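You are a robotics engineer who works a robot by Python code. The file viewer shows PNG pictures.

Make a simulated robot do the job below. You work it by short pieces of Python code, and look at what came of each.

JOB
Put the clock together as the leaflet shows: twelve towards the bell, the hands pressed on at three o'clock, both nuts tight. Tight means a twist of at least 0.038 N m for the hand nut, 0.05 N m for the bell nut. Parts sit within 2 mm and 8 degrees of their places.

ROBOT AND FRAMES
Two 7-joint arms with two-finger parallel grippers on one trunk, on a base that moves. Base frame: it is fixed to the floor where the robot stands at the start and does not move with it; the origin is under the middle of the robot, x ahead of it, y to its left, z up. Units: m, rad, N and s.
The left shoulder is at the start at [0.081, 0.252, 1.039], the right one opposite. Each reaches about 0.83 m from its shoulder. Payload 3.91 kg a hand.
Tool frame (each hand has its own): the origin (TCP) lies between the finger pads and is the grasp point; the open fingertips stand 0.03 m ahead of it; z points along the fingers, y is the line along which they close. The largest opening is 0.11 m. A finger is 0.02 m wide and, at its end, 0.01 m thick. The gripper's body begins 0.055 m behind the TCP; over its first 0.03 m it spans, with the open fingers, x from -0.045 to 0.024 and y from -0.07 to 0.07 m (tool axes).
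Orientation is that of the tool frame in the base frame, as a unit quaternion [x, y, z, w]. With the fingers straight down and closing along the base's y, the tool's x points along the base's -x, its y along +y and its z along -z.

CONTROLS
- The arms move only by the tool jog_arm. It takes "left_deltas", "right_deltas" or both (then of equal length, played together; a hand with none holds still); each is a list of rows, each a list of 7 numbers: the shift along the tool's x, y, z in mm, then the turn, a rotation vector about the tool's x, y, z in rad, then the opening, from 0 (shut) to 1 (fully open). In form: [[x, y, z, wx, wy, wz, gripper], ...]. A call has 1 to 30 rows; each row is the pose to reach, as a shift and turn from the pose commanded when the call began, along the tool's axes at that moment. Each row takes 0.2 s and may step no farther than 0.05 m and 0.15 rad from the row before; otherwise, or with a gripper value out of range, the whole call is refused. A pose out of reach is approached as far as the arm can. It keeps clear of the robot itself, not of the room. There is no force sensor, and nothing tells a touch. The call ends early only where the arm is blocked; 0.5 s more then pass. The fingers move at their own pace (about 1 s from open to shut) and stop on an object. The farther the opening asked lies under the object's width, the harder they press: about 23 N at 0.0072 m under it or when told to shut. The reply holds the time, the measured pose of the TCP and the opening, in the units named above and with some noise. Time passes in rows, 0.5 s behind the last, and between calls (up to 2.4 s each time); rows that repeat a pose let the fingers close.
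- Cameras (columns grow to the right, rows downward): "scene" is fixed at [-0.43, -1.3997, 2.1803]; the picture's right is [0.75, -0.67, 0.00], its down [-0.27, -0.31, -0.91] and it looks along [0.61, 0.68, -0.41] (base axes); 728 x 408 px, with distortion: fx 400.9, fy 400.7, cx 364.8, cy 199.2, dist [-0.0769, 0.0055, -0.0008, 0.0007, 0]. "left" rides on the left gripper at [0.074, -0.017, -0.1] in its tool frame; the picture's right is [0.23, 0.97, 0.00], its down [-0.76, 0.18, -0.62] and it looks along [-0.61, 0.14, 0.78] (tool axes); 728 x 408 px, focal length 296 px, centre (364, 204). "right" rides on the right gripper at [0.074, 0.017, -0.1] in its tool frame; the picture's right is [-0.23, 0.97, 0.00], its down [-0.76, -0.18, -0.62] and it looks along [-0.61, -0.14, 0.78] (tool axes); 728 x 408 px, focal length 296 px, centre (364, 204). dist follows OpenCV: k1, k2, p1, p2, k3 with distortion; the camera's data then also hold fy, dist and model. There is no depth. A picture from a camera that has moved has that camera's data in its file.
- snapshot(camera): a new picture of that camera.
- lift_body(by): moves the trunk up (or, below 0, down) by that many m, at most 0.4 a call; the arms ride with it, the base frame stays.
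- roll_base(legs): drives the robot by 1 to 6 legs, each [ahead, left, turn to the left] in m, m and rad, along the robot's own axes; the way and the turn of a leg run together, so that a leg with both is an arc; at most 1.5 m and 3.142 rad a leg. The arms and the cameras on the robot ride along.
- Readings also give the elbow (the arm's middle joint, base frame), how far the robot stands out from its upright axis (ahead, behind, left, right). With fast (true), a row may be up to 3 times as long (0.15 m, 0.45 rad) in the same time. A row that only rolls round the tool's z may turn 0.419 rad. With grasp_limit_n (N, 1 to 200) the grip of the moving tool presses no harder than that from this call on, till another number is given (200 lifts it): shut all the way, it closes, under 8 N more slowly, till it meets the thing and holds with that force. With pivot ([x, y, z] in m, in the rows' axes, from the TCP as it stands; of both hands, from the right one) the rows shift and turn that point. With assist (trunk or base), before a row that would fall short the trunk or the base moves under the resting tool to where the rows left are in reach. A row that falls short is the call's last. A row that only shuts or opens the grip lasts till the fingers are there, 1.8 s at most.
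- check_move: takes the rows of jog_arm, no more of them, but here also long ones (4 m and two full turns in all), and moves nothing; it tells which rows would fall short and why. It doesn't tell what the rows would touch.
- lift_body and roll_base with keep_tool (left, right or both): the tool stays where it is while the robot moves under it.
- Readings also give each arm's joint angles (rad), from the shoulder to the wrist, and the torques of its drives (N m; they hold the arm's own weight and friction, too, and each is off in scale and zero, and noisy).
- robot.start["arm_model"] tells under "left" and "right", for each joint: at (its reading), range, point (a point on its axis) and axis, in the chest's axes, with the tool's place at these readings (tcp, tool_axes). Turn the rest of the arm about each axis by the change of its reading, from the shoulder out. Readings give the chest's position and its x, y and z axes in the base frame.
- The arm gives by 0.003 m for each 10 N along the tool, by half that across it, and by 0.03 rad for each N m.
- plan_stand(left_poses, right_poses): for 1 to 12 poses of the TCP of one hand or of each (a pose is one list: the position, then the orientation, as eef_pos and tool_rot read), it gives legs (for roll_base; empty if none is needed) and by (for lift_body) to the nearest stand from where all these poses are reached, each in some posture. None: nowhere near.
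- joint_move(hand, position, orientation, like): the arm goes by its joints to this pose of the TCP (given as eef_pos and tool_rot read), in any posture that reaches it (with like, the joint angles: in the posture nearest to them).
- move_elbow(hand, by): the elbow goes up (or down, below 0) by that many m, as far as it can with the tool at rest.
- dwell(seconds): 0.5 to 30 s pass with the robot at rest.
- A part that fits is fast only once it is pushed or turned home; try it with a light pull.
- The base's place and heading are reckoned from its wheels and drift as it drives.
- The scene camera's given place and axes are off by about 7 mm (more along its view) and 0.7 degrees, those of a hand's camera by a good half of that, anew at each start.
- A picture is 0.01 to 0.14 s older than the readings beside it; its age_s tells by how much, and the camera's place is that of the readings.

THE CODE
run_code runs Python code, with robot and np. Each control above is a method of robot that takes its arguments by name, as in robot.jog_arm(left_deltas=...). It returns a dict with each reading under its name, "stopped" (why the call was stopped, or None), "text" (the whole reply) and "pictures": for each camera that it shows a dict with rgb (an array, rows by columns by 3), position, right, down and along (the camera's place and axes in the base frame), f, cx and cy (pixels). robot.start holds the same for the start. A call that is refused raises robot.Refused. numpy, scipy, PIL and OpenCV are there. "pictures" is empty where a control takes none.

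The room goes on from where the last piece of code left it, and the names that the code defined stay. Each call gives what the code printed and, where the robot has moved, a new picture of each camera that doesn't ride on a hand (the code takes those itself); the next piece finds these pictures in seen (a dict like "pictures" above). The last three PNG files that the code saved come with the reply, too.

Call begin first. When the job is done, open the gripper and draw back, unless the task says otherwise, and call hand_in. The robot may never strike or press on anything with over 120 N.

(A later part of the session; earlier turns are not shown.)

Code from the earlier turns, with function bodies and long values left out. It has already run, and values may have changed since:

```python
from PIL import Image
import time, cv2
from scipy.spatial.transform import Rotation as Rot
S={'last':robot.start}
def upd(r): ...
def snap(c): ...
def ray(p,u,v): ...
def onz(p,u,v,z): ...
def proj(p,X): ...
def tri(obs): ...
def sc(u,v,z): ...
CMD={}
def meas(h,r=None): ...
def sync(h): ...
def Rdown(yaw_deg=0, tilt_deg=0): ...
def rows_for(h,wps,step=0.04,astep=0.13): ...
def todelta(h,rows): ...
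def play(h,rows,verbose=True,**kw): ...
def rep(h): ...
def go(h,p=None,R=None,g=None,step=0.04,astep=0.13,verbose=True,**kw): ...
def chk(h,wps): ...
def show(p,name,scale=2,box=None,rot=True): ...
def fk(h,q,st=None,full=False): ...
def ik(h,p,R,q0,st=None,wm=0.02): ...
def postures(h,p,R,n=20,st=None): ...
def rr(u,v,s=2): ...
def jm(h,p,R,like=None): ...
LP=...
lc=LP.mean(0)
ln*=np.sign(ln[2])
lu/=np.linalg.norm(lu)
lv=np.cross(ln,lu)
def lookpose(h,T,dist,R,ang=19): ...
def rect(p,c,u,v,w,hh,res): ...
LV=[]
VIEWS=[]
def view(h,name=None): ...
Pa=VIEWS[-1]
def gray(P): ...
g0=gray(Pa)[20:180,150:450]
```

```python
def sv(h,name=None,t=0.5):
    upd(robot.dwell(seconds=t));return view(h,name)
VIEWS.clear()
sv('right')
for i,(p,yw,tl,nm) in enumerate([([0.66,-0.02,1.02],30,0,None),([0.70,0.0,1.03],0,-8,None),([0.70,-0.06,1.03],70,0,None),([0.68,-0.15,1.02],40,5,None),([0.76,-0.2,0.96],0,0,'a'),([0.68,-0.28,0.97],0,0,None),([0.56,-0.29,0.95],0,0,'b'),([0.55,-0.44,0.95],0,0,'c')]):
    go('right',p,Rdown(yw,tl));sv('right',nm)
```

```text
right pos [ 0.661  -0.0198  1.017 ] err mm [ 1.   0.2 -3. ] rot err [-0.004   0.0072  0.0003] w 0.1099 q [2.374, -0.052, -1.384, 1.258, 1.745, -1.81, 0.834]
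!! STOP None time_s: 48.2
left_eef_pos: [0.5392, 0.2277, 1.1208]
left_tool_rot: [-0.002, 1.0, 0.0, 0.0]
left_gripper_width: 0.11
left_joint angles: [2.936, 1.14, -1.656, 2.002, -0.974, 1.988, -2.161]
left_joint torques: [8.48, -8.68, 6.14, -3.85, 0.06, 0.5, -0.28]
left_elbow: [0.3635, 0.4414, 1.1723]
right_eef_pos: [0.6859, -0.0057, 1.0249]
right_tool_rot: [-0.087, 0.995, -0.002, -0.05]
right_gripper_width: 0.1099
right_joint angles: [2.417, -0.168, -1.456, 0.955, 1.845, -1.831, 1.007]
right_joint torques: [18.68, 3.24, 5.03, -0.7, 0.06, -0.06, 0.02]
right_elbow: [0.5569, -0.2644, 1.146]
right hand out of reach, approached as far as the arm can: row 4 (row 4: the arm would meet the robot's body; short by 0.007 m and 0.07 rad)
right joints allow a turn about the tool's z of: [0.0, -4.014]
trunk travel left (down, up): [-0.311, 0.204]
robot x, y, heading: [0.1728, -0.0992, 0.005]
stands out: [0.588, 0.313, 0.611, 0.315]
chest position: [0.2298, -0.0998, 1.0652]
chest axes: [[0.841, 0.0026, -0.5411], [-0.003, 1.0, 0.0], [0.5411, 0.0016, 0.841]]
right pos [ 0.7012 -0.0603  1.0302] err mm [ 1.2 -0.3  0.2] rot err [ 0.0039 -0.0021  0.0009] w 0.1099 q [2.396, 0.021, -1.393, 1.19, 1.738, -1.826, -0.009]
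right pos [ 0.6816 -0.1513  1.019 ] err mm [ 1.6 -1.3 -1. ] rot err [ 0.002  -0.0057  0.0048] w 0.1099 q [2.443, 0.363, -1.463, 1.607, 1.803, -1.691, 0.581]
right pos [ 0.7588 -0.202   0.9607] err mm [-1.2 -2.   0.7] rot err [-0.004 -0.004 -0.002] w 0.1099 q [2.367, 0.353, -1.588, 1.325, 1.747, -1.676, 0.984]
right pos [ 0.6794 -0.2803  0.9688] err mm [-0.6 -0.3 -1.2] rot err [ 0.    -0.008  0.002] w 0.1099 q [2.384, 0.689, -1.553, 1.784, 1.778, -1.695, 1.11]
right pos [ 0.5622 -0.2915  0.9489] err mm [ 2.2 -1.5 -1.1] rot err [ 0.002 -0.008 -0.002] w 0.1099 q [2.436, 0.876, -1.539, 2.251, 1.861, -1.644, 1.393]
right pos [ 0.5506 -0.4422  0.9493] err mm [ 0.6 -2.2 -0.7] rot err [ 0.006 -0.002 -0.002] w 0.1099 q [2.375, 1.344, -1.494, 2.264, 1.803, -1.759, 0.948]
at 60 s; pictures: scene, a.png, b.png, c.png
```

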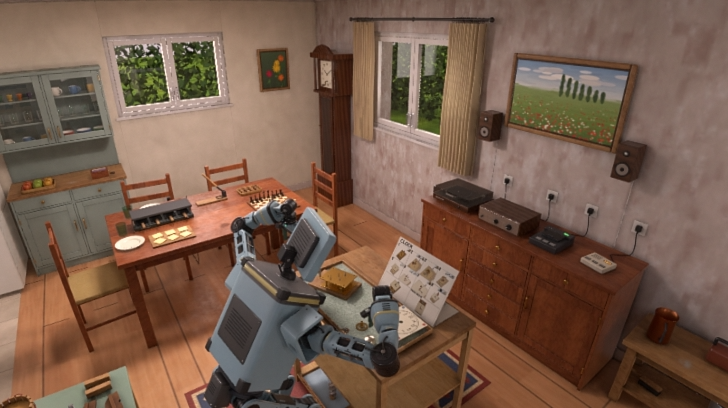

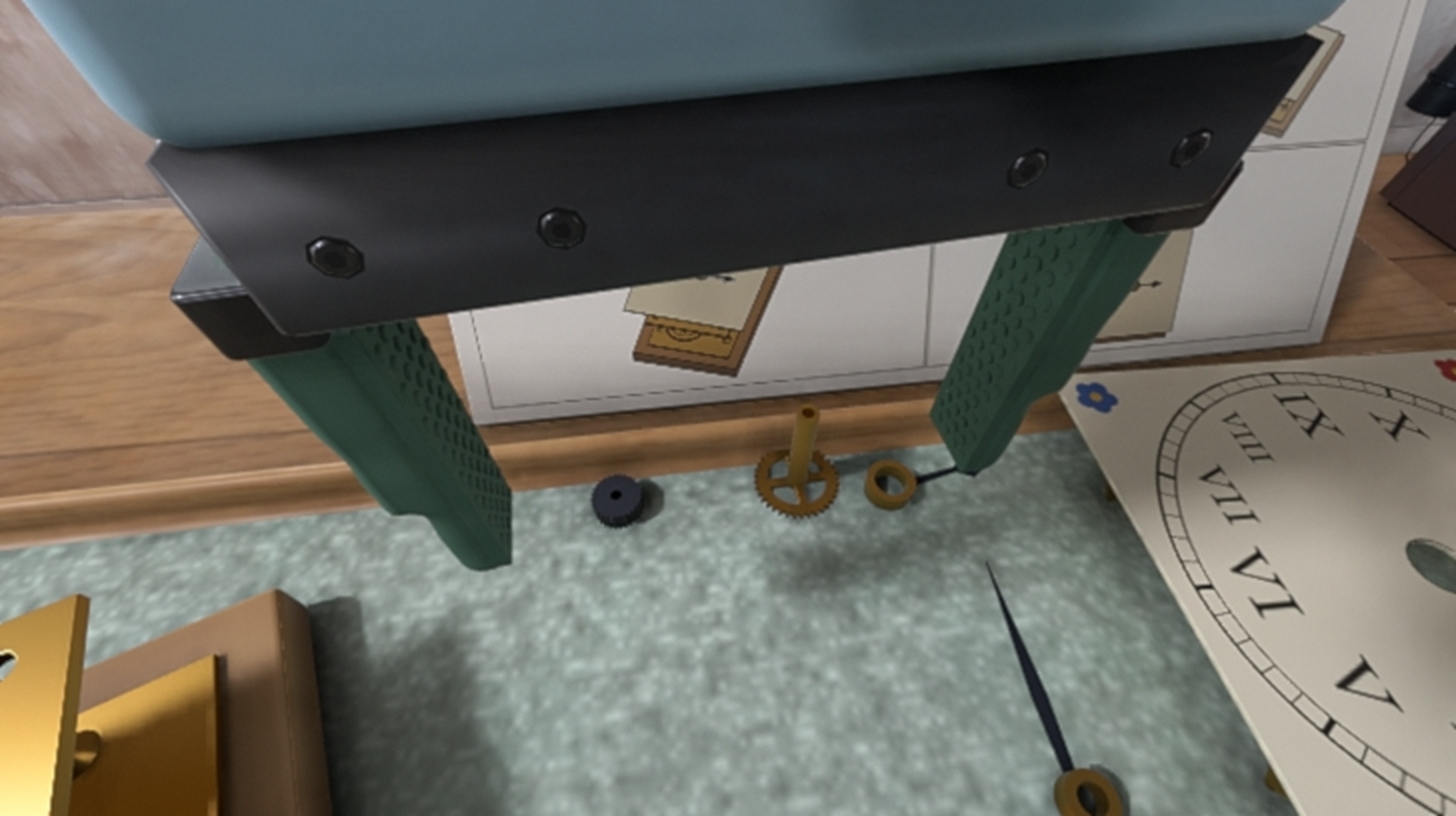

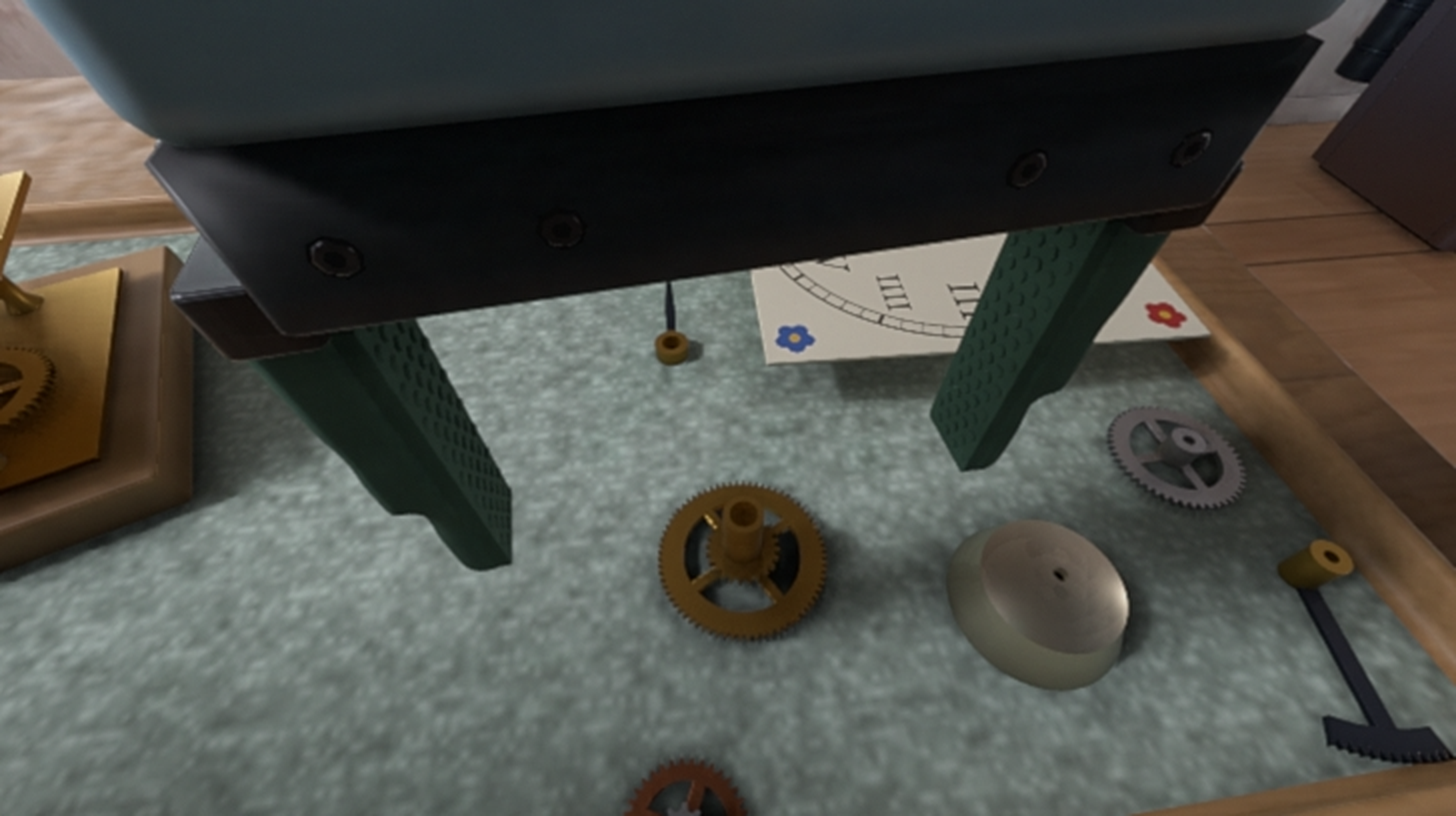

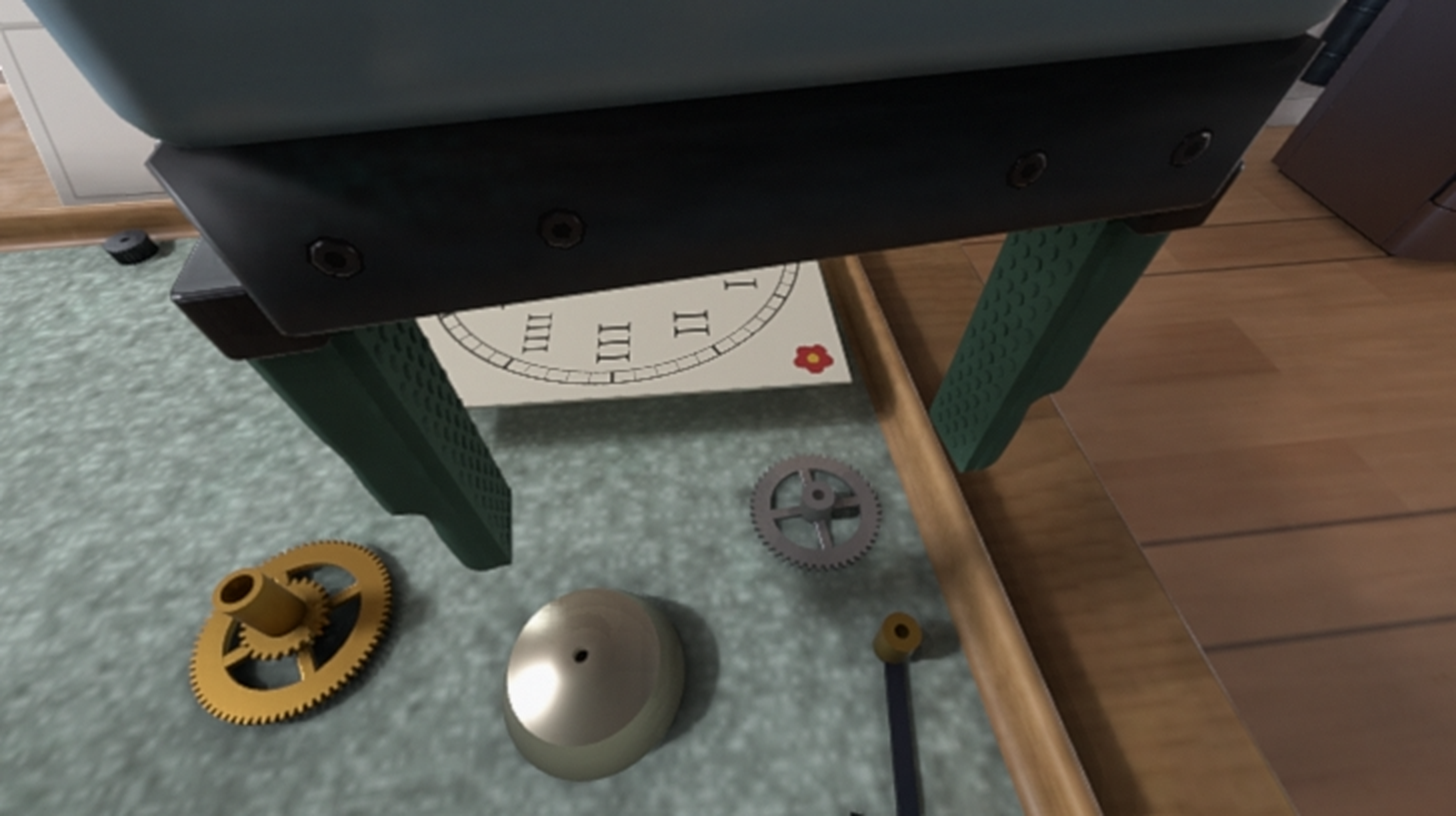

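```python
go('right',[0.58,-0.42,1.03],Rdown(0,0))
go('left',[0.58,0.2,1.06],Rdown(0,0))
r=upd(robot.roll_base(legs=[[0.0,0.12,0]]));print(r['text']);sync('left');sync('right')
OLD=list(VIEWS);VIEWS.clear()
import pickle
```

```text
right pos [ 0.5804 -0.4228  1.0302] err mm [ 0.4 -2.8  0.2] rot err [ 0.002 -0.002  0.002] w 0.1099 q [2.55, 1.161, -1.461, 2.063, 1.95, -1.899, 0.981]
left pos [0.5807 0.1997 1.0616] err mm [ 0.7 -0.3  1.6] rot err [ 0.    -0.002 -0.004] w 0.11 q [2.704, 1.072, -1.566, 2.012, -1.108, 1.888, -2.131]
time_s: 63.8
left_eef_pos: [0.5777, 0.3208, 1.0614]
left_tool_rot: [-0.001, 1.0, -0.001, 0.003]
left_gripper_width: 0.11
left_joint angles: [2.704, 1.073, -1.566, 2.014, -1.108, 1.887, -2.131]
left_joint torques: [10.15, -5.98, 6.7, -2.75, 0.01, 0.36, -0.31]
left_elbow: [0.4017, 0.5476, 1.1424]
right_eef_pos: [0.5814, -0.2995, 1.0311]
right_tool_rot: [-0.002, 1.0, 0.001, 0.002]
right_gripper_width: 0.1099
right_joint angles: [2.546, 1.162, -1.461, 2.068, 1.948, -1.897, 0.981]
right_joint torques: [10.81, -3.69, 5.22, -2.04, 0.01, -0.08, 0.04]
right_elbow: [0.3987, -0.5258, 1.1098]
trunk travel left (down, up): [-0.307, 0.207]
robot x, y, heading: [0.1622, 0.0171, 0.011]
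stands out: [0.462, 0.315, 0.599, 0.613]
chest position: [0.2313, 0.0208, 1.0563]
chest axes: [[0.8365, 0.0046, -0.548], [-0.0065, 1.0, -0.0015], [0.548, 0.0049, 0.8365]]
at 64 s; pictures: scene
```

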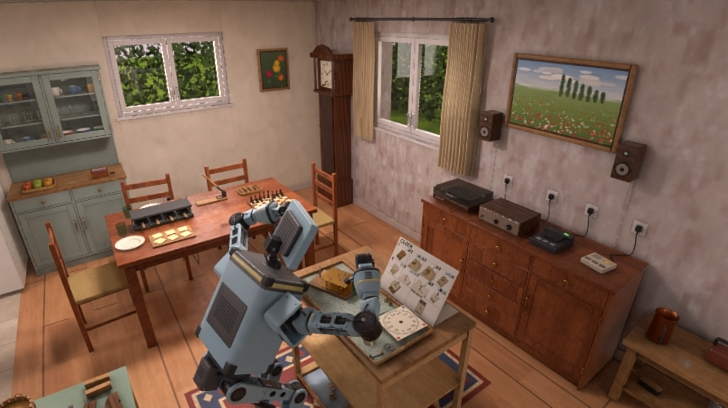

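```python
plan=[([0.55,-0.44,0.96],0,0,None),([0.52,-0.36,0.96],-30,0,None),([0.52,-0.27,0.94],0,0,'a'),([0.60,-0.25,0.97],-60,0,None),([0.62,-0.22,0.98],45,10,None),([0.64,-0.22,0.98],90,0,None),([0.66,-0.2,0.98],140,0,None),([0.66,-0.2,1.0],60,-15,None),([0.66,-0.24,0.96],0,15,None),([0.76,-0.22,0.95],0,0,None),([0.72,-0.40,1.02],0,-10,'b'),([0.68,-0.12,1.03],0,0,None),([0.67,0.0,1.02],0,0,None),([0.67,0.01,1.02],45,0,None),([0.68,0.02,1.02],90,0,'c'),([0.62,-0.05,1.01],30,20,None),([0.57,0.06,1.02],30,0,None)]
for p,yw,tl,nm in plan:
    if yw==140: go('right',None,Rdown(115,0),verbose=False)
    go('right',p,Rdown(yw,tl));sv('right',nm)
```

```text
right pos [ 0.55   -0.4422  0.9589] err mm [ 0.  -2.2 -1.1] rot err [-0.002  0.002 -0.002] w 0.1099 q [2.386, 1.566, -1.47, 2.066, 1.737, -1.866, 0.536]
right pos [ 0.518  -0.3638  0.958 ] err mm [-2.  -3.8 -2. ] rot err [-0.0033  0.003  -0.0066] w 0.1099 q [2.367, 1.503, -1.415, 2.306, 1.834, -1.836, 1.374]
right pos [ 0.5183 -0.2715  0.9388] err mm [-1.7 -1.5 -1.2] rot err [0.002 0.002 0.   ] w 0.1099 q [2.407, 1.265, -1.529, 2.419, 1.841, -1.7, 1.182]
right pos [ 0.5993 -0.2526  0.9701] err mm [-0.7 -2.6  0.1] rot err [ 0.0003  0.0045 -0.0045] w 0.1099 q [2.436, 1.052, -1.546, 2.112, 1.841, -1.733, 2.14]
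right pos [ 0.6183 -0.2224  0.9795] err mm [-1.7 -2.4 -0.5] rot err [-0.0005 -0.0056 -0.0005] w 0.1099 q [2.391, 1.038, -1.442, 2.121, 1.791, -1.62, 0.332]
right pos [ 0.6391 -0.2215  0.9794] err mm [-0.9 -1.5 -0.6] rot err [-0.0028  0.     -0.0028] w 0.1099 q [2.33, 0.899, -1.422, 1.955, 1.789, -1.796, -0.471]
right pos [ 0.6584 -0.2021  0.9786] err mm [-1.6 -2.1 -1.4] rot err [-0.0044 -0.0005  0.0021] w 0.1099 q [2.271, 0.808, -1.37, 1.873, 1.742, -1.824, -1.346]
right pos [ 0.6599 -0.2039  0.9987] err mm [-0.1 -3.9 -1.3] rot err [-0.0011  0.006  -0.004 ] w 0.1099 q [2.564, 0.661, -1.747, 1.733, 1.915, -1.868, 0.014]
right pos [ 0.66   -0.2434  0.9588] err mm [ 0.  -3.4 -1.2] rot err [ 0.0047  0.0012 -0.0054] w 0.1099 q [2.574, 1.011, -1.791, 2.098, 1.611, -1.459, 1.087]
right pos [ 0.7591 -0.2213  0.9477] err mm [-0.9 -1.3 -2.3] rot err [ 0.002  0.004 -0.004] w 0.1099 q [2.473, 0.668, -1.803, 1.461, 1.831, -1.574, 0.77]
right pos [ 0.7181 -0.4032  1.0172] err mm [-1.9 -3.2 -2.8] rot err [ 0.002  -0.0043 -0.0002] w 0.1099 q [2.611, 0.913, -1.841, 1.269, 1.871, -1.909, 0.361]
right pos [ 0.6795 -0.1234  1.0284] err mm [-0.5 -3.4 -1.6] rot err [-0.002 -0.002 -0.004] w 0.1099 q [2.635, 0.557, -1.724, 1.669, 1.988, -1.642, 1.107]
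right pos [ 0.6699 -0.0007  1.02  ] err mm [-0.1 -0.7  0. ] rot err [-0.002 -0.002 -0.004] w 0.1099 q [2.609, 0.246, -1.709, 1.518, 2.018, -1.581, 1.255]
right pos [0.6703 0.0094 1.0187] err mm [ 0.3 -0.6 -1.3] rot err [ 0.0015 -0.0037  0.0031] w 0.1099 q [2.546, 0.227, -1.62, 1.497, 1.955, -1.641, 0.492]
right pos [0.6797 0.0171 1.0181] err mm [-0.3 -2.9 -1.9] rot err [-0.0014  0.0014 -0.    ] w 0.1099 q [2.468, 0.19, -1.534, 1.433, 1.874, -1.709, -0.293]
right pos [ 0.6181 -0.0525  1.0095] err mm [-1.9 -2.5 -0.5] rot err [ 0.005   0.001  -0.0052] w 0.1099 q [2.587, 0.583, -1.597, 2.093, 1.7, -1.388, 1.021]
right pos [0.5706 0.0589 1.0172] err mm [ 0.6 -1.1 -2.8] rot err [-0.0058 -0.0016 -0.0036] w 0.1099 q [2.587, 0.14, -1.557, 1.728, 2.011, -1.58, 1.079]
at 104 s; pictures: scene, a.png, b.png, c.png
```

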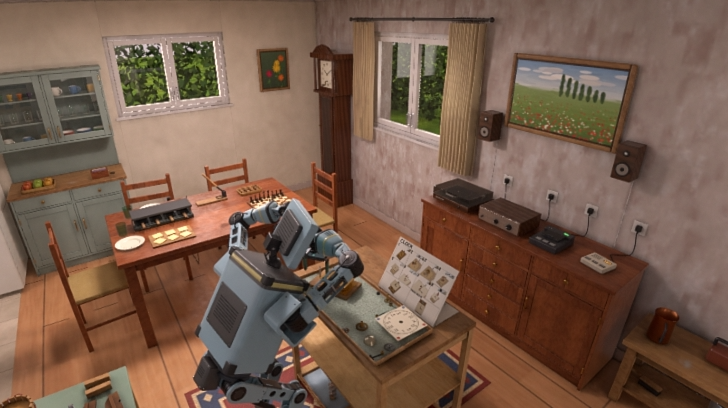

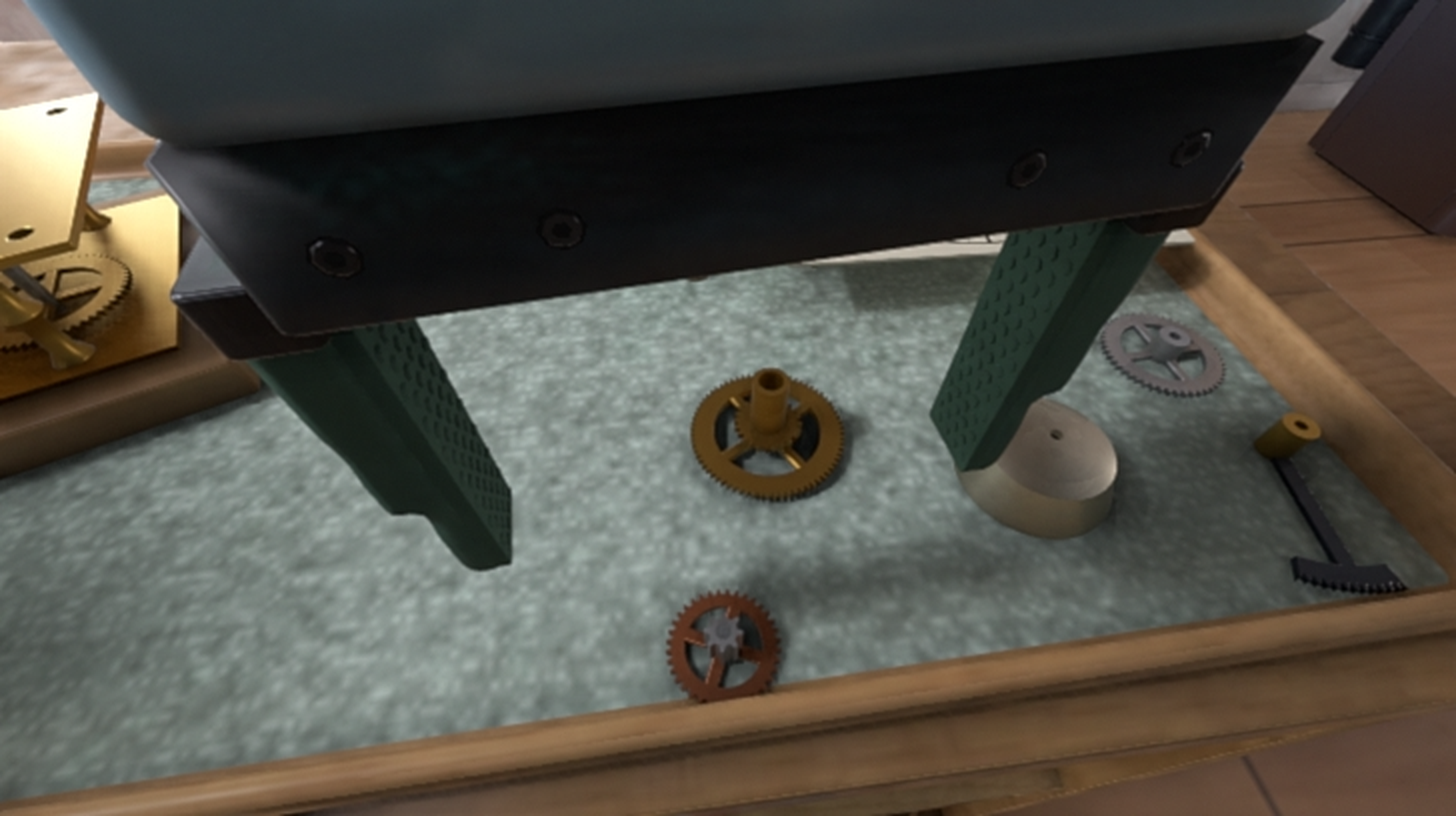

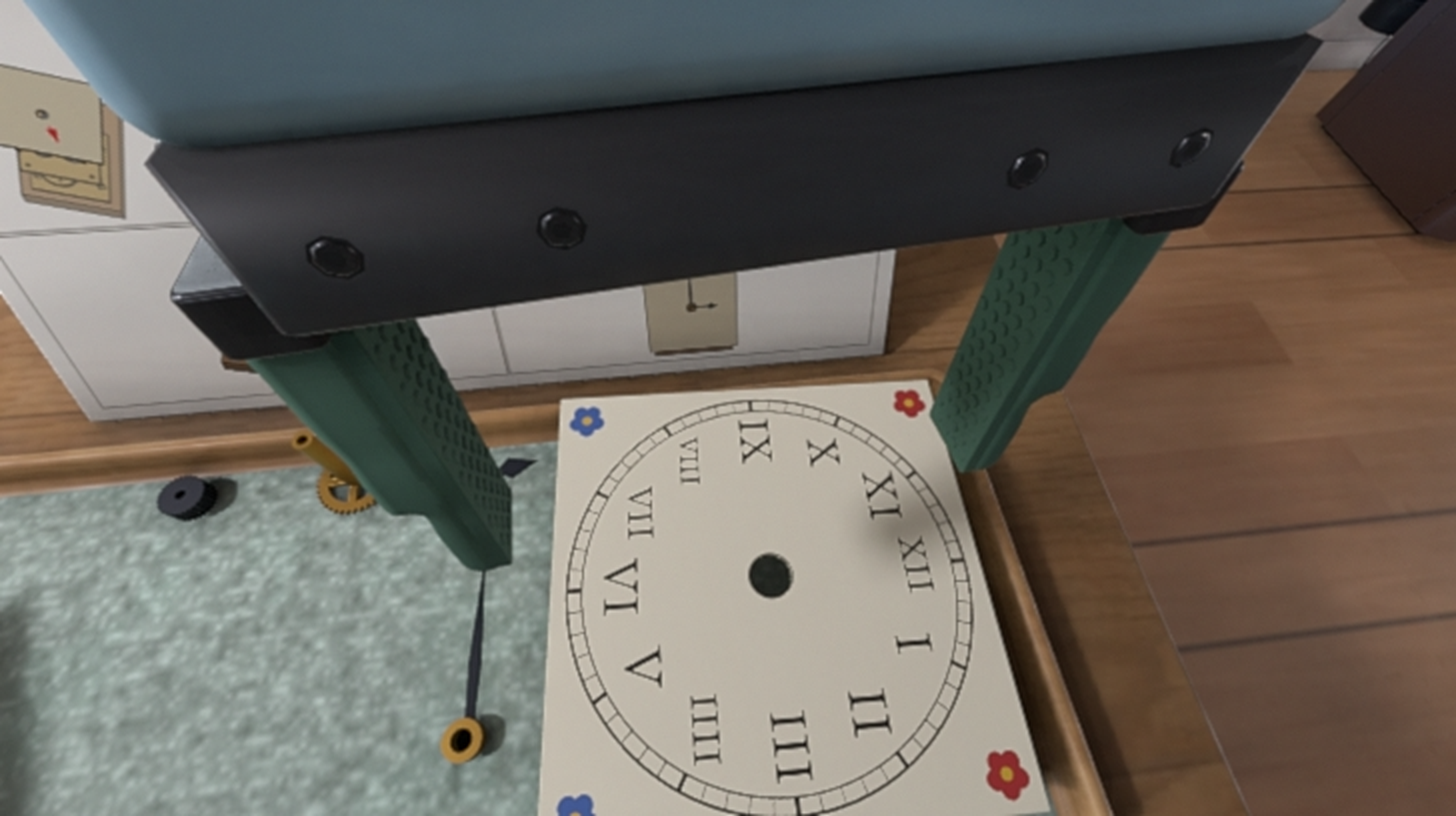

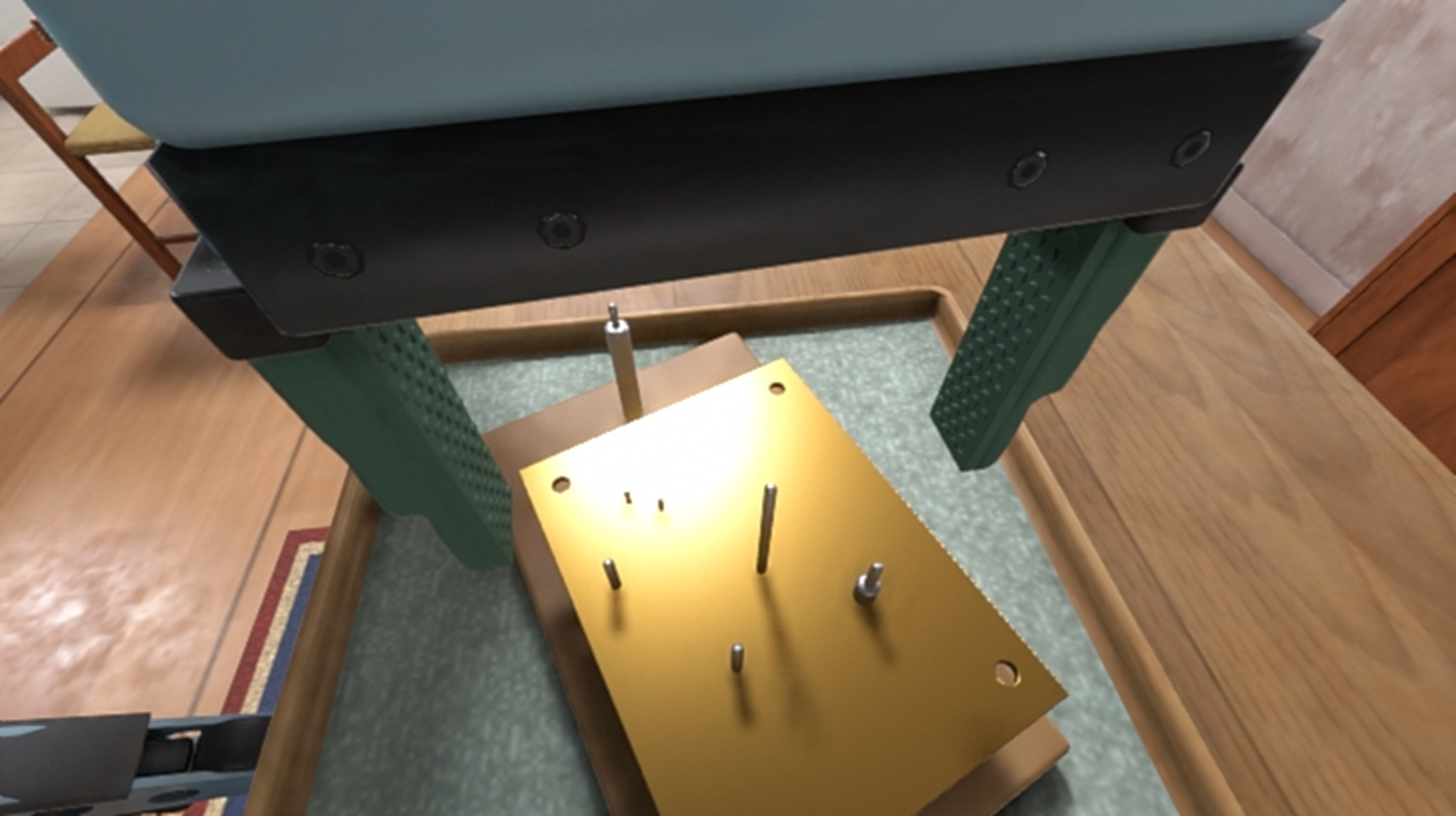

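```python
go('right',[0.60,-0.40,1.04],Rdown(0,0))
plan=[([0.60,0.14,1.03],0,0,None),([0.55,0.10,1.00],0,0,'a'),([0.67,0.04,1.02],0,0,None),([0.68,0.03,1.02],-45,0,None),([0.69,0.02,1.02],-90,0,'b'),([0.66,-0.10,1.02],-90,0,None),([0.64,-0.12,1.02],-60,15,None),([0.60,-0.10,1.02],-20,15,None),([0.58,-0.08,1.02],25,10,None),([0.60,0.0,1.02],-30,25,'c'),([0.70,0.06,1.02],-125,0,None)]
for p,yw,tl,nm in plan:
    go('left',p,Rdown(yw,tl));sv('left',nm)
```

```text
right pos [ 0.5962 -0.4032  1.0368] err mm [-3.8 -3.2 -3.2] rot err [ 0.002 -0.002  0.   ] w 0.1099 q [2.695, 1.307, -1.646, 1.885, 1.857, -1.95, 0.634]
left pos [0.6012 0.1387 1.0287] err mm [ 1.2 -1.3 -1.3] rot err [0.002 0.004 0.002] w 0.11 q [2.604, 0.583, -1.585, 1.927, -1.126, 1.66, -1.785]
left pos [0.5495 0.1005 1.0003] err mm [-0.5  0.5  0.3] rot err [0.002 0.    0.   ] w 0.11 q [2.597, 0.504, -1.593, 2.086, -1.129, 1.548, -1.576]
left pos [0.6712 0.0408 1.0196] err mm [ 1.2  0.8 -0.4] rot err [0.    0.004 0.   ] w 0.11 q [2.534, 0.237, -1.616, 1.496, -1.19, 1.648, -1.883]
left pos [0.6805 0.029  1.0212] err mm [ 0.5 -1.   1.2] rot err [ 0.0045  0.0003 -0.0031] w 0.11 q [2.484, 0.197, -1.543, 1.435, -1.255, 1.709, -2.672]
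!! STOP None time_s: 115.3
left_eef_pos: [0.6847, 0.0239, 1.0225]
left_tool_rot: [0.543, 0.84, 0.002, -0.001]
left_gripper_width: 0.11
left_joint angles: [2.327, 0.152, -1.309, 1.396, -1.443, 1.883, -3.009]
left_joint torques: [17.2, -0.92, 7.27, -0.62, -0.03, 0.37, -0.26]
left_elbow: [0.5723, 0.2953, 1.1143]
left hand out of reach, approached as far as the arm can: row 4 (row 4: joint 7 at its end (1 is at the shoulder); short by 0.002 m and 0.087 rad)
right_eef_pos: [0.5959, -0.4018, 1.0382]
right_tool_rot: [-0.001, 1.0, -0.001, 0.002]
right_gripper_width: 0.1099
right_joint angles: [2.695, 1.306, -1.646, 1.887, 1.855, -1.95, 0.635]
right_joint torques: [9.53, -6.41, 5.51, -1.05, -0.03, 0.05, 0.03]
right_elbow: [0.353, -0.5474, 1.104]
left joints allow a turn about the tool's z of: [0.0, -6.109]
trunk travel left (down, up): [-0.312, 0.202]
robot x, y, heading: [0.1622, 0.0171, 0.011]
stands out: [0.584, 0.315, 0.344, 0.633]
chest position: [0.2309, 0.0191, 1.0574]
chest axes: [[0.8373, 0.0055, -0.5467], [-0.0065, 1.0, 0.0], [0.5467, 0.0036, 0.8373]]
!! STOP None time_s: 116.6
left_eef_pos: [0.6824, 0.0183, 1.0198]
left_tool_rot: [0.55, 0.835, 0.001, -0.001]
left_gripper_width: 0.11
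left_joint angles: [2.215, 0.098, -1.148, 1.393, -1.583, 2.007, -3.007]
left_joint torques: [17.87, -0.48, 7.68, 0.78, 0.11, 0.46, -0.31]
left_elbow: [0.5806, 0.2779, 1.0815]
left hand out of reach, approached as far as the arm can: row 1 (row 1: joint 6, 7 at its end (1 is at the shoulder); short by 0.025 m and 0.087 rad)
right_eef_pos: [0.5979, -0.4009, 1.0366]
right_tool_rot: [-0.001, 1.0, -0.002, -0.001]
right_gripper_width: 0.1099
right_joint angles: [2.714, 1.302, -1.674, 1.885, 1.861, -1.944, 0.634]
right_joint torques: [10.59, -7.41, 6.06, -1.51, 0.09, -0.13, 0.06]
right_elbow: [0.3513, -0.5457, 1.1036]
left joints allow a turn about the tool's z of: [0.0, -5.934]
trunk travel left (down, up): [-0.312, 0.202]
robot x, y, heading: [0.1622, 0.0171, 0.011]
stands out: [0.582, 0.314, 0.33, 0.633]
chest position: [0.2313, 0.0192, 1.0574]
chest axes: [[0.8371, 0.0055, -0.5471], [-0.0066, 1.0, 0.0], [0.547, 0.0036, 0.8371]]
left pos [ 0.6408 -0.1214  1.0242] err mm [ 0.8 -1.4  4.2] rot err [-0.0027  0.0015 -0.0032] w 0.11 q [2.316, -0.098, -1.278, 1.375, -1.566, 1.634, -2.702]
left pos [ 0.6014 -0.1001  1.0223] err mm [ 1.4 -0.1  2.3] rot err [-0.0056 -0.002   0.0036] w 0.11 q [2.377, -0.08, -1.323, 1.574, -1.595, 1.724, -1.836]
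left pos [ 0.5814 -0.0795  1.0227] err mm [1.4 0.5 2.7] rot err [-0.0067  0.0027  0.0025] w 0.11 q [2.51, -0.087, -1.456, 1.546, -1.358, 1.74, -1.058]
left pos [0.6024 0.0015 1.0224] err mm [2.4 1.5 2.4] rot err [-0.0052  0.0011 -0.0043] w 0.11 q [2.435, 0.311, -1.391, 2.012, -1.613, 1.524, -1.941]
!! STOP None time_s: 127.9
left_eef_pos: [0.6482, 0.0281, 1.0209]
left_tool_rot: [0.61, 0.782, -0.034, 0.122]
left_gripper_width: 0.11
left_joint angles: [2.168, 0.293, -1.138, 1.768, -1.588, 1.777, -3.012]
left_joint torques: [16.65, -1.53, 7.32, -0.36, -0.13, 0.22, -0.3]
left_elbow: [0.5713, 0.3434, 1.0771]
left hand out of reach, approached as far as the arm can: row 8 (row 8: joint 7 at its end (1 is at the shoulder); short by 0.011 m and 0.157 rad)
right_eef_pos: [0.5981, -0.4013, 1.0366]
right_tool_rot: [-0.001, 1.0, -0.002, -0.001]
right_gripper_width: 0.1099
right_joint angles: [2.66, 1.309, -1.637, 1.892, 1.845, -1.939, 0.634]
right_joint torques: [10.6, -6.21, 6.02, -1.38, 0.08, -0.14, 0.04]
right_elbow: [0.3533, -0.5451, 1.1097]
left joints allow a turn about the tool's z of: [0.0, -5.934]
trunk travel left (down, up): [-0.312, 0.202]
robot x, y, heading: [0.1622, 0.0171, 0.011]
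stands out: [0.55, 0.313, 0.389, 0.633]
chest position: [0.2307, 0.0183, 1.0646]
chest axes: [[0.841, 0.0056, -0.5411], [-0.0065, 1.0, 0.0001], [0.5411, 0.0034, 0.841]]
at 128 s; pictures: scene, a.png, b.png, c.png
```

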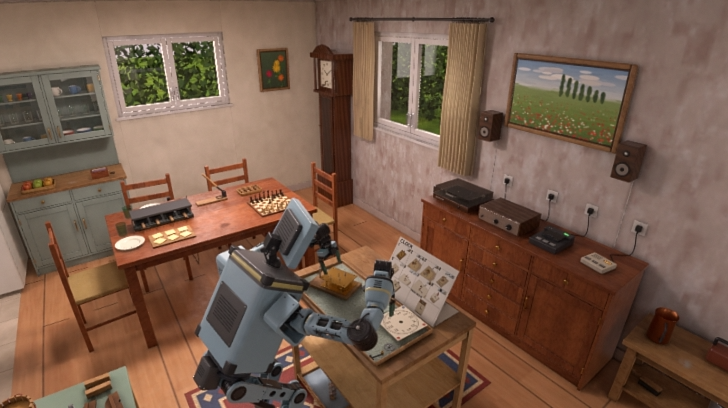

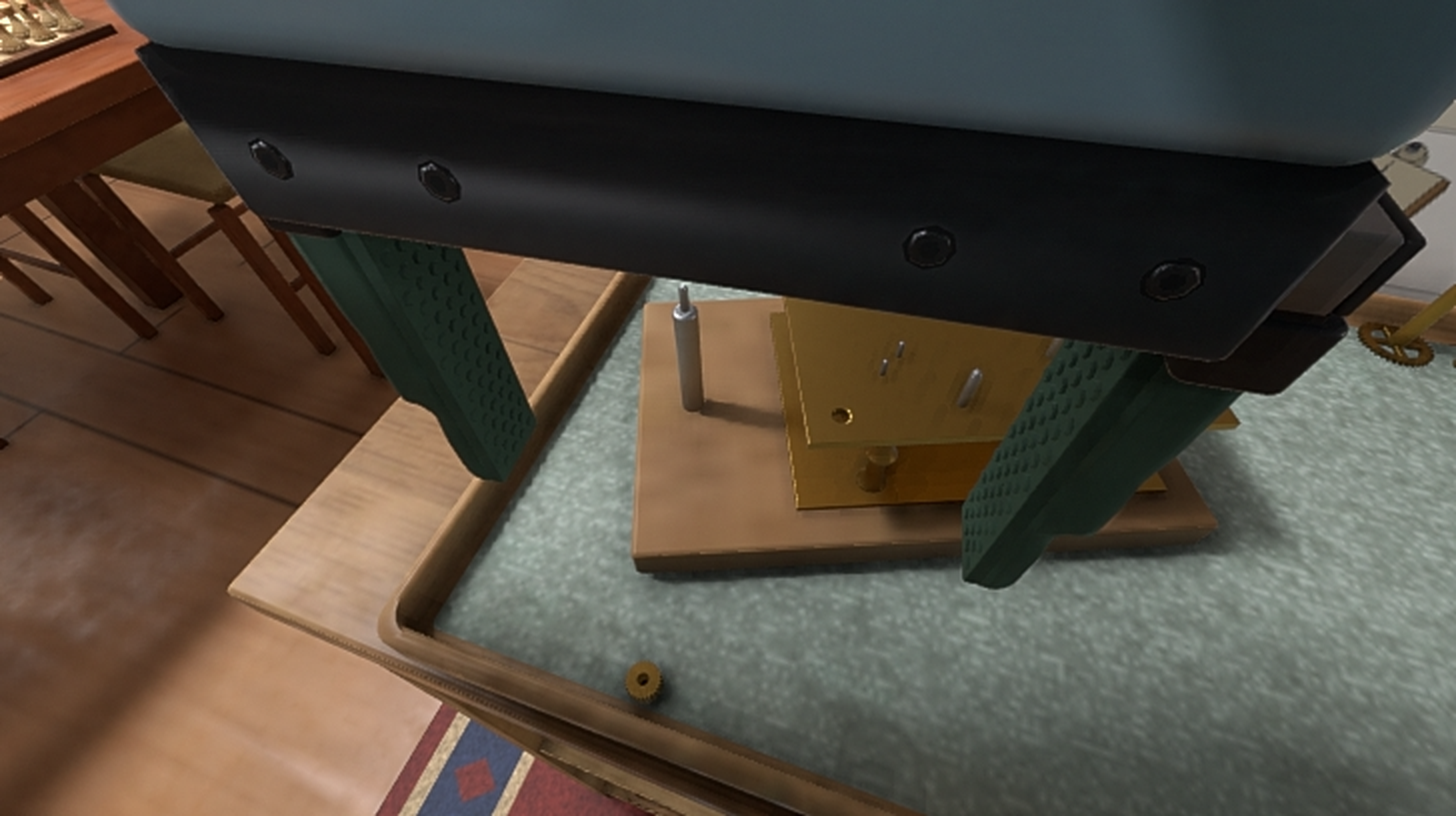

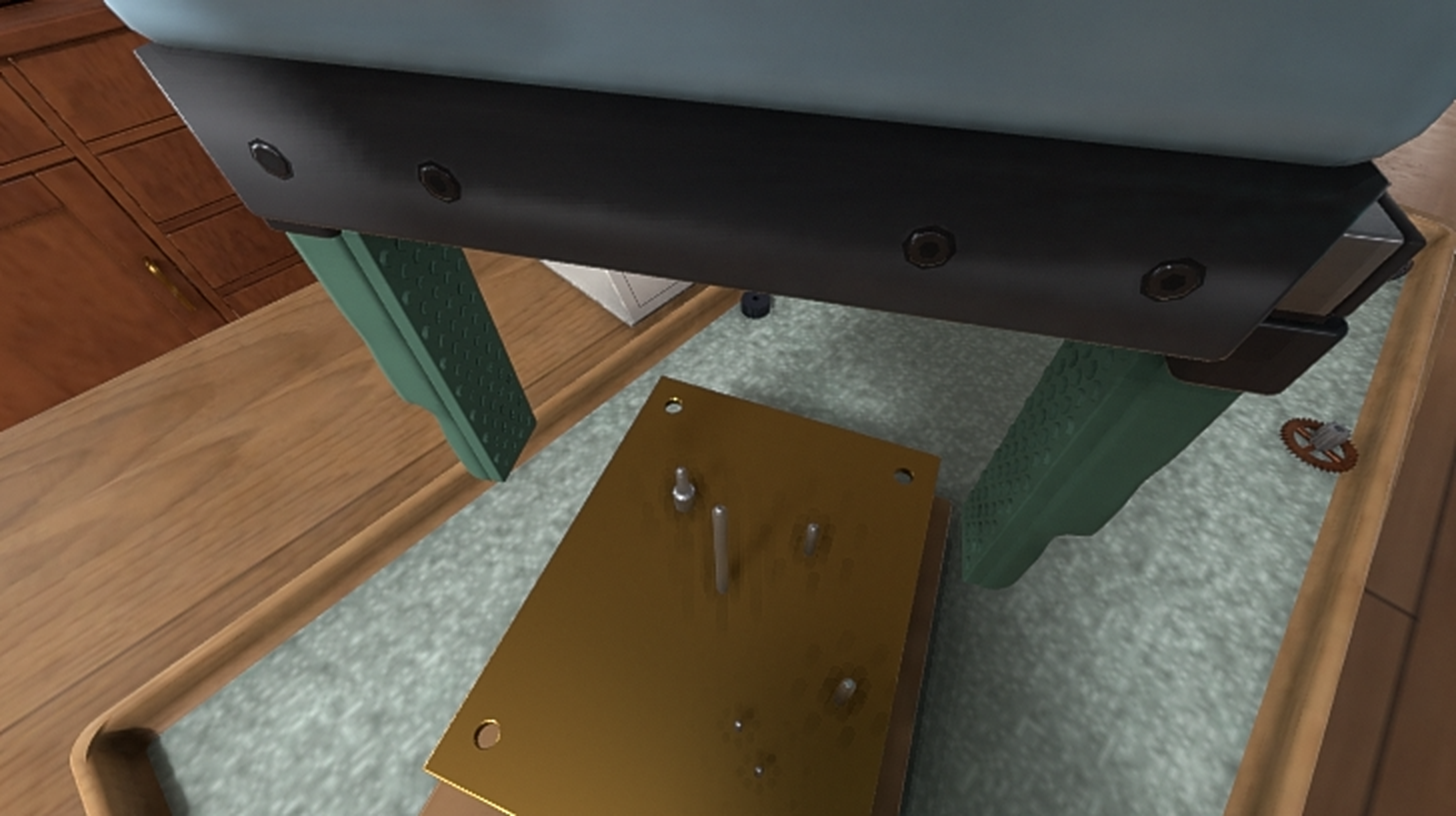

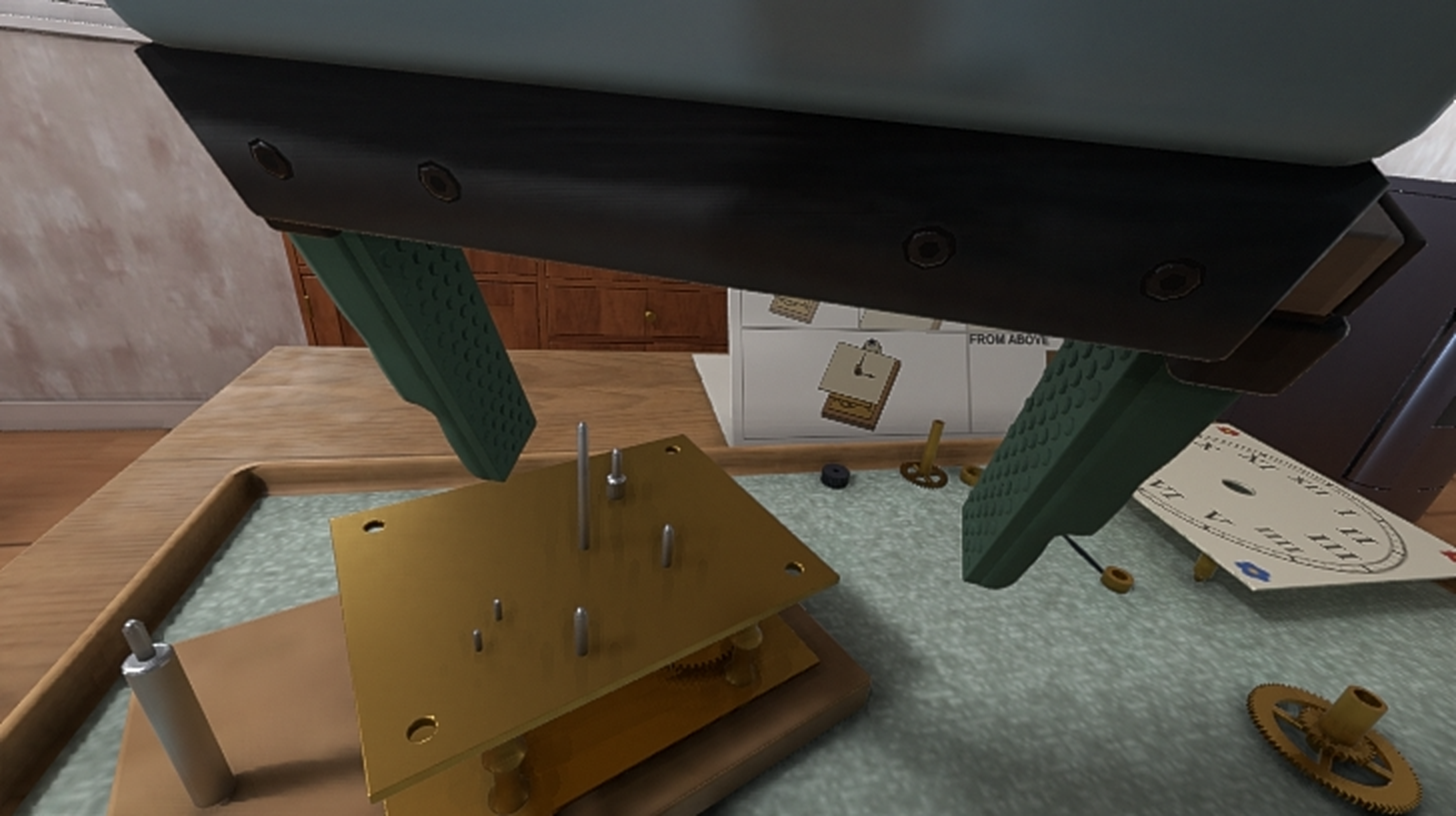

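```python
import os
print(os.cpu_count(),len(VIEWS))
def camR(P):
    M=np.array([P['right'],P['down'],P['along']]).T
    U,_,Vt=np.linalg.svd(M);return U@Vt
HE={'left':np.zeros(6),'right':np.zeros(6)}
def corr(P,d):
    R=camR(P);Q=dict(P);Q['position']=P['position']+R@d[:3];R2=R@Rot.from_rotvec(d[3:]).as_matrix()
    Q['right'],Q['down'],Q['along']=R2.T;return Q
def cal(P): return corr(P,HE[P['h']])
X0,X1,Y0,Y1=0.42,0.90,-0.58,0.27;RES=0.0005
def ortho(P,z,img=None,res=RES,box=None,interp=cv2.INTER_LINEAR):
    x0,x1,y0,y1=box or (X0,X1,Y0,Y1)
    R=np.array([P['right'],P['down'],P['along']]);K=np.array([[P['f'],0,P['cx']-.5],[0,P['f'],P['cy']-.5],[0,0,1]])
    # ortho pixel (c,r): y=y1-c*res ; x=x1-r*res
    A=np.array([[0,-res,x1],[-res,0,y1],[0,0,z]])-np.outer(P['position'],[0,0,1])
    H=K@R@A;W,Hh=int(round((y1-y0)/res)),int(round((x1-x0)/res))
    o=cv2.warpPerspective(P['rgb'] if img is None else img,H,(W,Hh),flags=interp|cv2.WARP_INVERSE_MAP)
    cc,rr_=np.meshgrid(np.arange(W),np.arange(Hh));w=H[2,0]*cc+H[2,1]*rr_+H[2,2]
    o[w<0.02]=0
    return o,H
def feltmask(P):
    im=cv2.GaussianBlur(P['rgb'],(0,0),1.2).astype(np.float32);r,g,b=im[...,0],im[...,1],im[...,2]
    m=(g>r*1.03)&(g<r*1.33)&(g>b*0.99)&(g<b*1.22)&(g>45)
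    m=m.astype(np.uint8);uu,vv=np.meshgrid(np.arange(728),np.arange(408))
    if P['h']=='right': m[vv>300-uu*0.105]=0
    else: m[vv>222+uu*0.115]=0
    m=cv2.morphologyEx(m,cv2.MORPH_CLOSE,np.ones((3,3),np.uint8))
    return cv2.erode(m,np.ones((5,5),np.uint8))
def hp(P,z,res=RES,box=None):
    g=np.log(gray(P)+5);o,H=ortho(P,z,g,res,box,cv2.INTER_CUBIC);m,_=ortho(P,z,feltmask(P).astype(np.float32),res,box);m=(m>0.99).astype(np.float32)
    s1,s2=0.0005/res,0.003/res
    a=cv2.GaussianBlur(o*m,(0,0),s1)/(cv2.GaussianBlur(m,(0,0),s1)+1e-6);b=cv2.GaussianBlur(o*m,(0,0),s2)/(cv2.GaussianBlur(m,(0,0),s2)+1e-6)
    return ((a-b)*m).astype(np.float32),m,H
def pmatch(A,B,ps=20,sr=24,st=40,th=0.6):
    a,ma,Ha=A;b,mb,Hb=B;k=np.ones((2*ps+1,2*ps+1),np.uint8)
    ok=cv2.erode((ma*mb).astype(np.uint8),k);out=[]
    for r in range(ps+sr,a.shape[0]-ps-sr,st):
        for c in range(ps+sr,a.shape[1]-ps-sr,st):
            if not ok[r,c]: continue
            n=cv2.matchTemplate(b[r-ps-sr:r+ps+sr+1,c-ps-sr:c+ps+sr+1],a[r-ps:r+ps+1,c-ps:c+ps+1],cv2.TM_CCOEFF_NORMED)
            _,mx,_,(j,i)=cv2.minMaxLoc(n)
            if mx<th or not(0<i<2*sr and 0<j<2*sr): continue
            dj=0.5*(n[i,j-1]-n[i,j+1])/(n[i,j-1]-2*mx+n[i,j+1]);di=0.5*(n[i-1,j]-n[i+1,j])/(n[i-1,j]-2*mx+n[i+1,j])
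            pa=Ha@[c,r,1];pb=Hb@[c+j+dj-sr,r+i+di-sr,1]
            out.append([*(pa[:2]/pa[2]+.5),*(pb[:2]/pb[2]+.5),mx,c,r,j+dj-sr,i+di-sr])
    return np.array(out).reshape(-1,9)
def onzv(P,uv,z):
    d=P['along']+((uv[:,:1]-P['cx'])*P['right']+(uv[:,1:2]-P['cy'])*P['down'])/P['f']
    return P['position']+d*((z-P['position'][2])/d[:,2:3])
ZF=0.847
t=time.time()
HP=[hp(cal(P),ZF) for P in VIEWS]
M={}
for i in range(len(VIEWS)):
    for j in range(i):
        m=pmatch(HP[i],HP[j])
        if len(m)>=4: M[i,j]=m
print(time.time()-t,len(M),sum(len(m) for m in M.values()))
for k in list(M)[:25]: print(k,len(M[k]),np.median(M[k][:,4]),np.median(M[k][:,7:],0)*RES*1000)
Image.fromarray(np.clip(np.vstack([HP[2][0],HP[4][0]])*600+128,0,255).astype(np.uint8)).save('a.png')
```

```text
2 28
14.749712705612183 350 11967
(1, 0) 38 0.966116726398468 [-1.0013 -1.3076]
(2, 0) 19 0.9850668907165527 [ 0.4145 -1.0656]
(2, 1) 31 0.95466548204422 [1.3489 0.3605]
(3, 0) 32 0.9820268154144287 [-1.9068 -5.2154]
(3, 1) 48 0.9681511223316193 [-0.924  -3.8899]
(3, 2) 33 0.9809558987617493 [-2.0382 -3.9912]
(4, 0) 26 0.9721812903881073 [ 1.8912 -1.584 ]
(4, 1) 36 0.9828539192676544 [ 2.7937 -0.6   ]
(4, 2) 26 0.9709238708019257 [ 1.5581 -0.2062]
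(4, 3) 38 0.9733462631702423 [3.976  3.5474]
(5, 0) 28 0.9676542580127716 [ 5.7819 -0.4376]
(5, 1) 37 0.9820072054862976 [6.696  0.5402]
(5, 2) 32 0.9682567715644836 [5.5532 0.8567]
(5, 3) 37 0.9673085808753967 [7.743  4.7227]
(5, 4) 84 0.9835920929908752 [3.8463 1.0872]
(6, 0) 26 0.9660619497299194 [ 8.2644 -3.1259]
(6, 1) 30 0.9816705286502838 [ 9.2411 -1.7985]
(6, 2) 43 0.9705719947814941 [ 8.1122 -2.0145]
(6, 3) 33 0.9729251265525818 [10.1802  2.0287]
(6, 4) 81 0.9799378514289856 [ 6.3538 -1.6041]
(6, 5) 81 0.9822600483894348 [ 2.478 -2.702]
(7, 0) 28 0.9884456992149353 [ 4.2842 -0.0133]
(7, 1) 39 0.9697858095169067 [5.1303 1.0575]
(7, 2) 28 0.9877953231334686 [4.2166 1.283 ]
(7, 3) 42 0.9809630811214447 [6.2574 5.1704]
at 128 s; pictures: a.png
```

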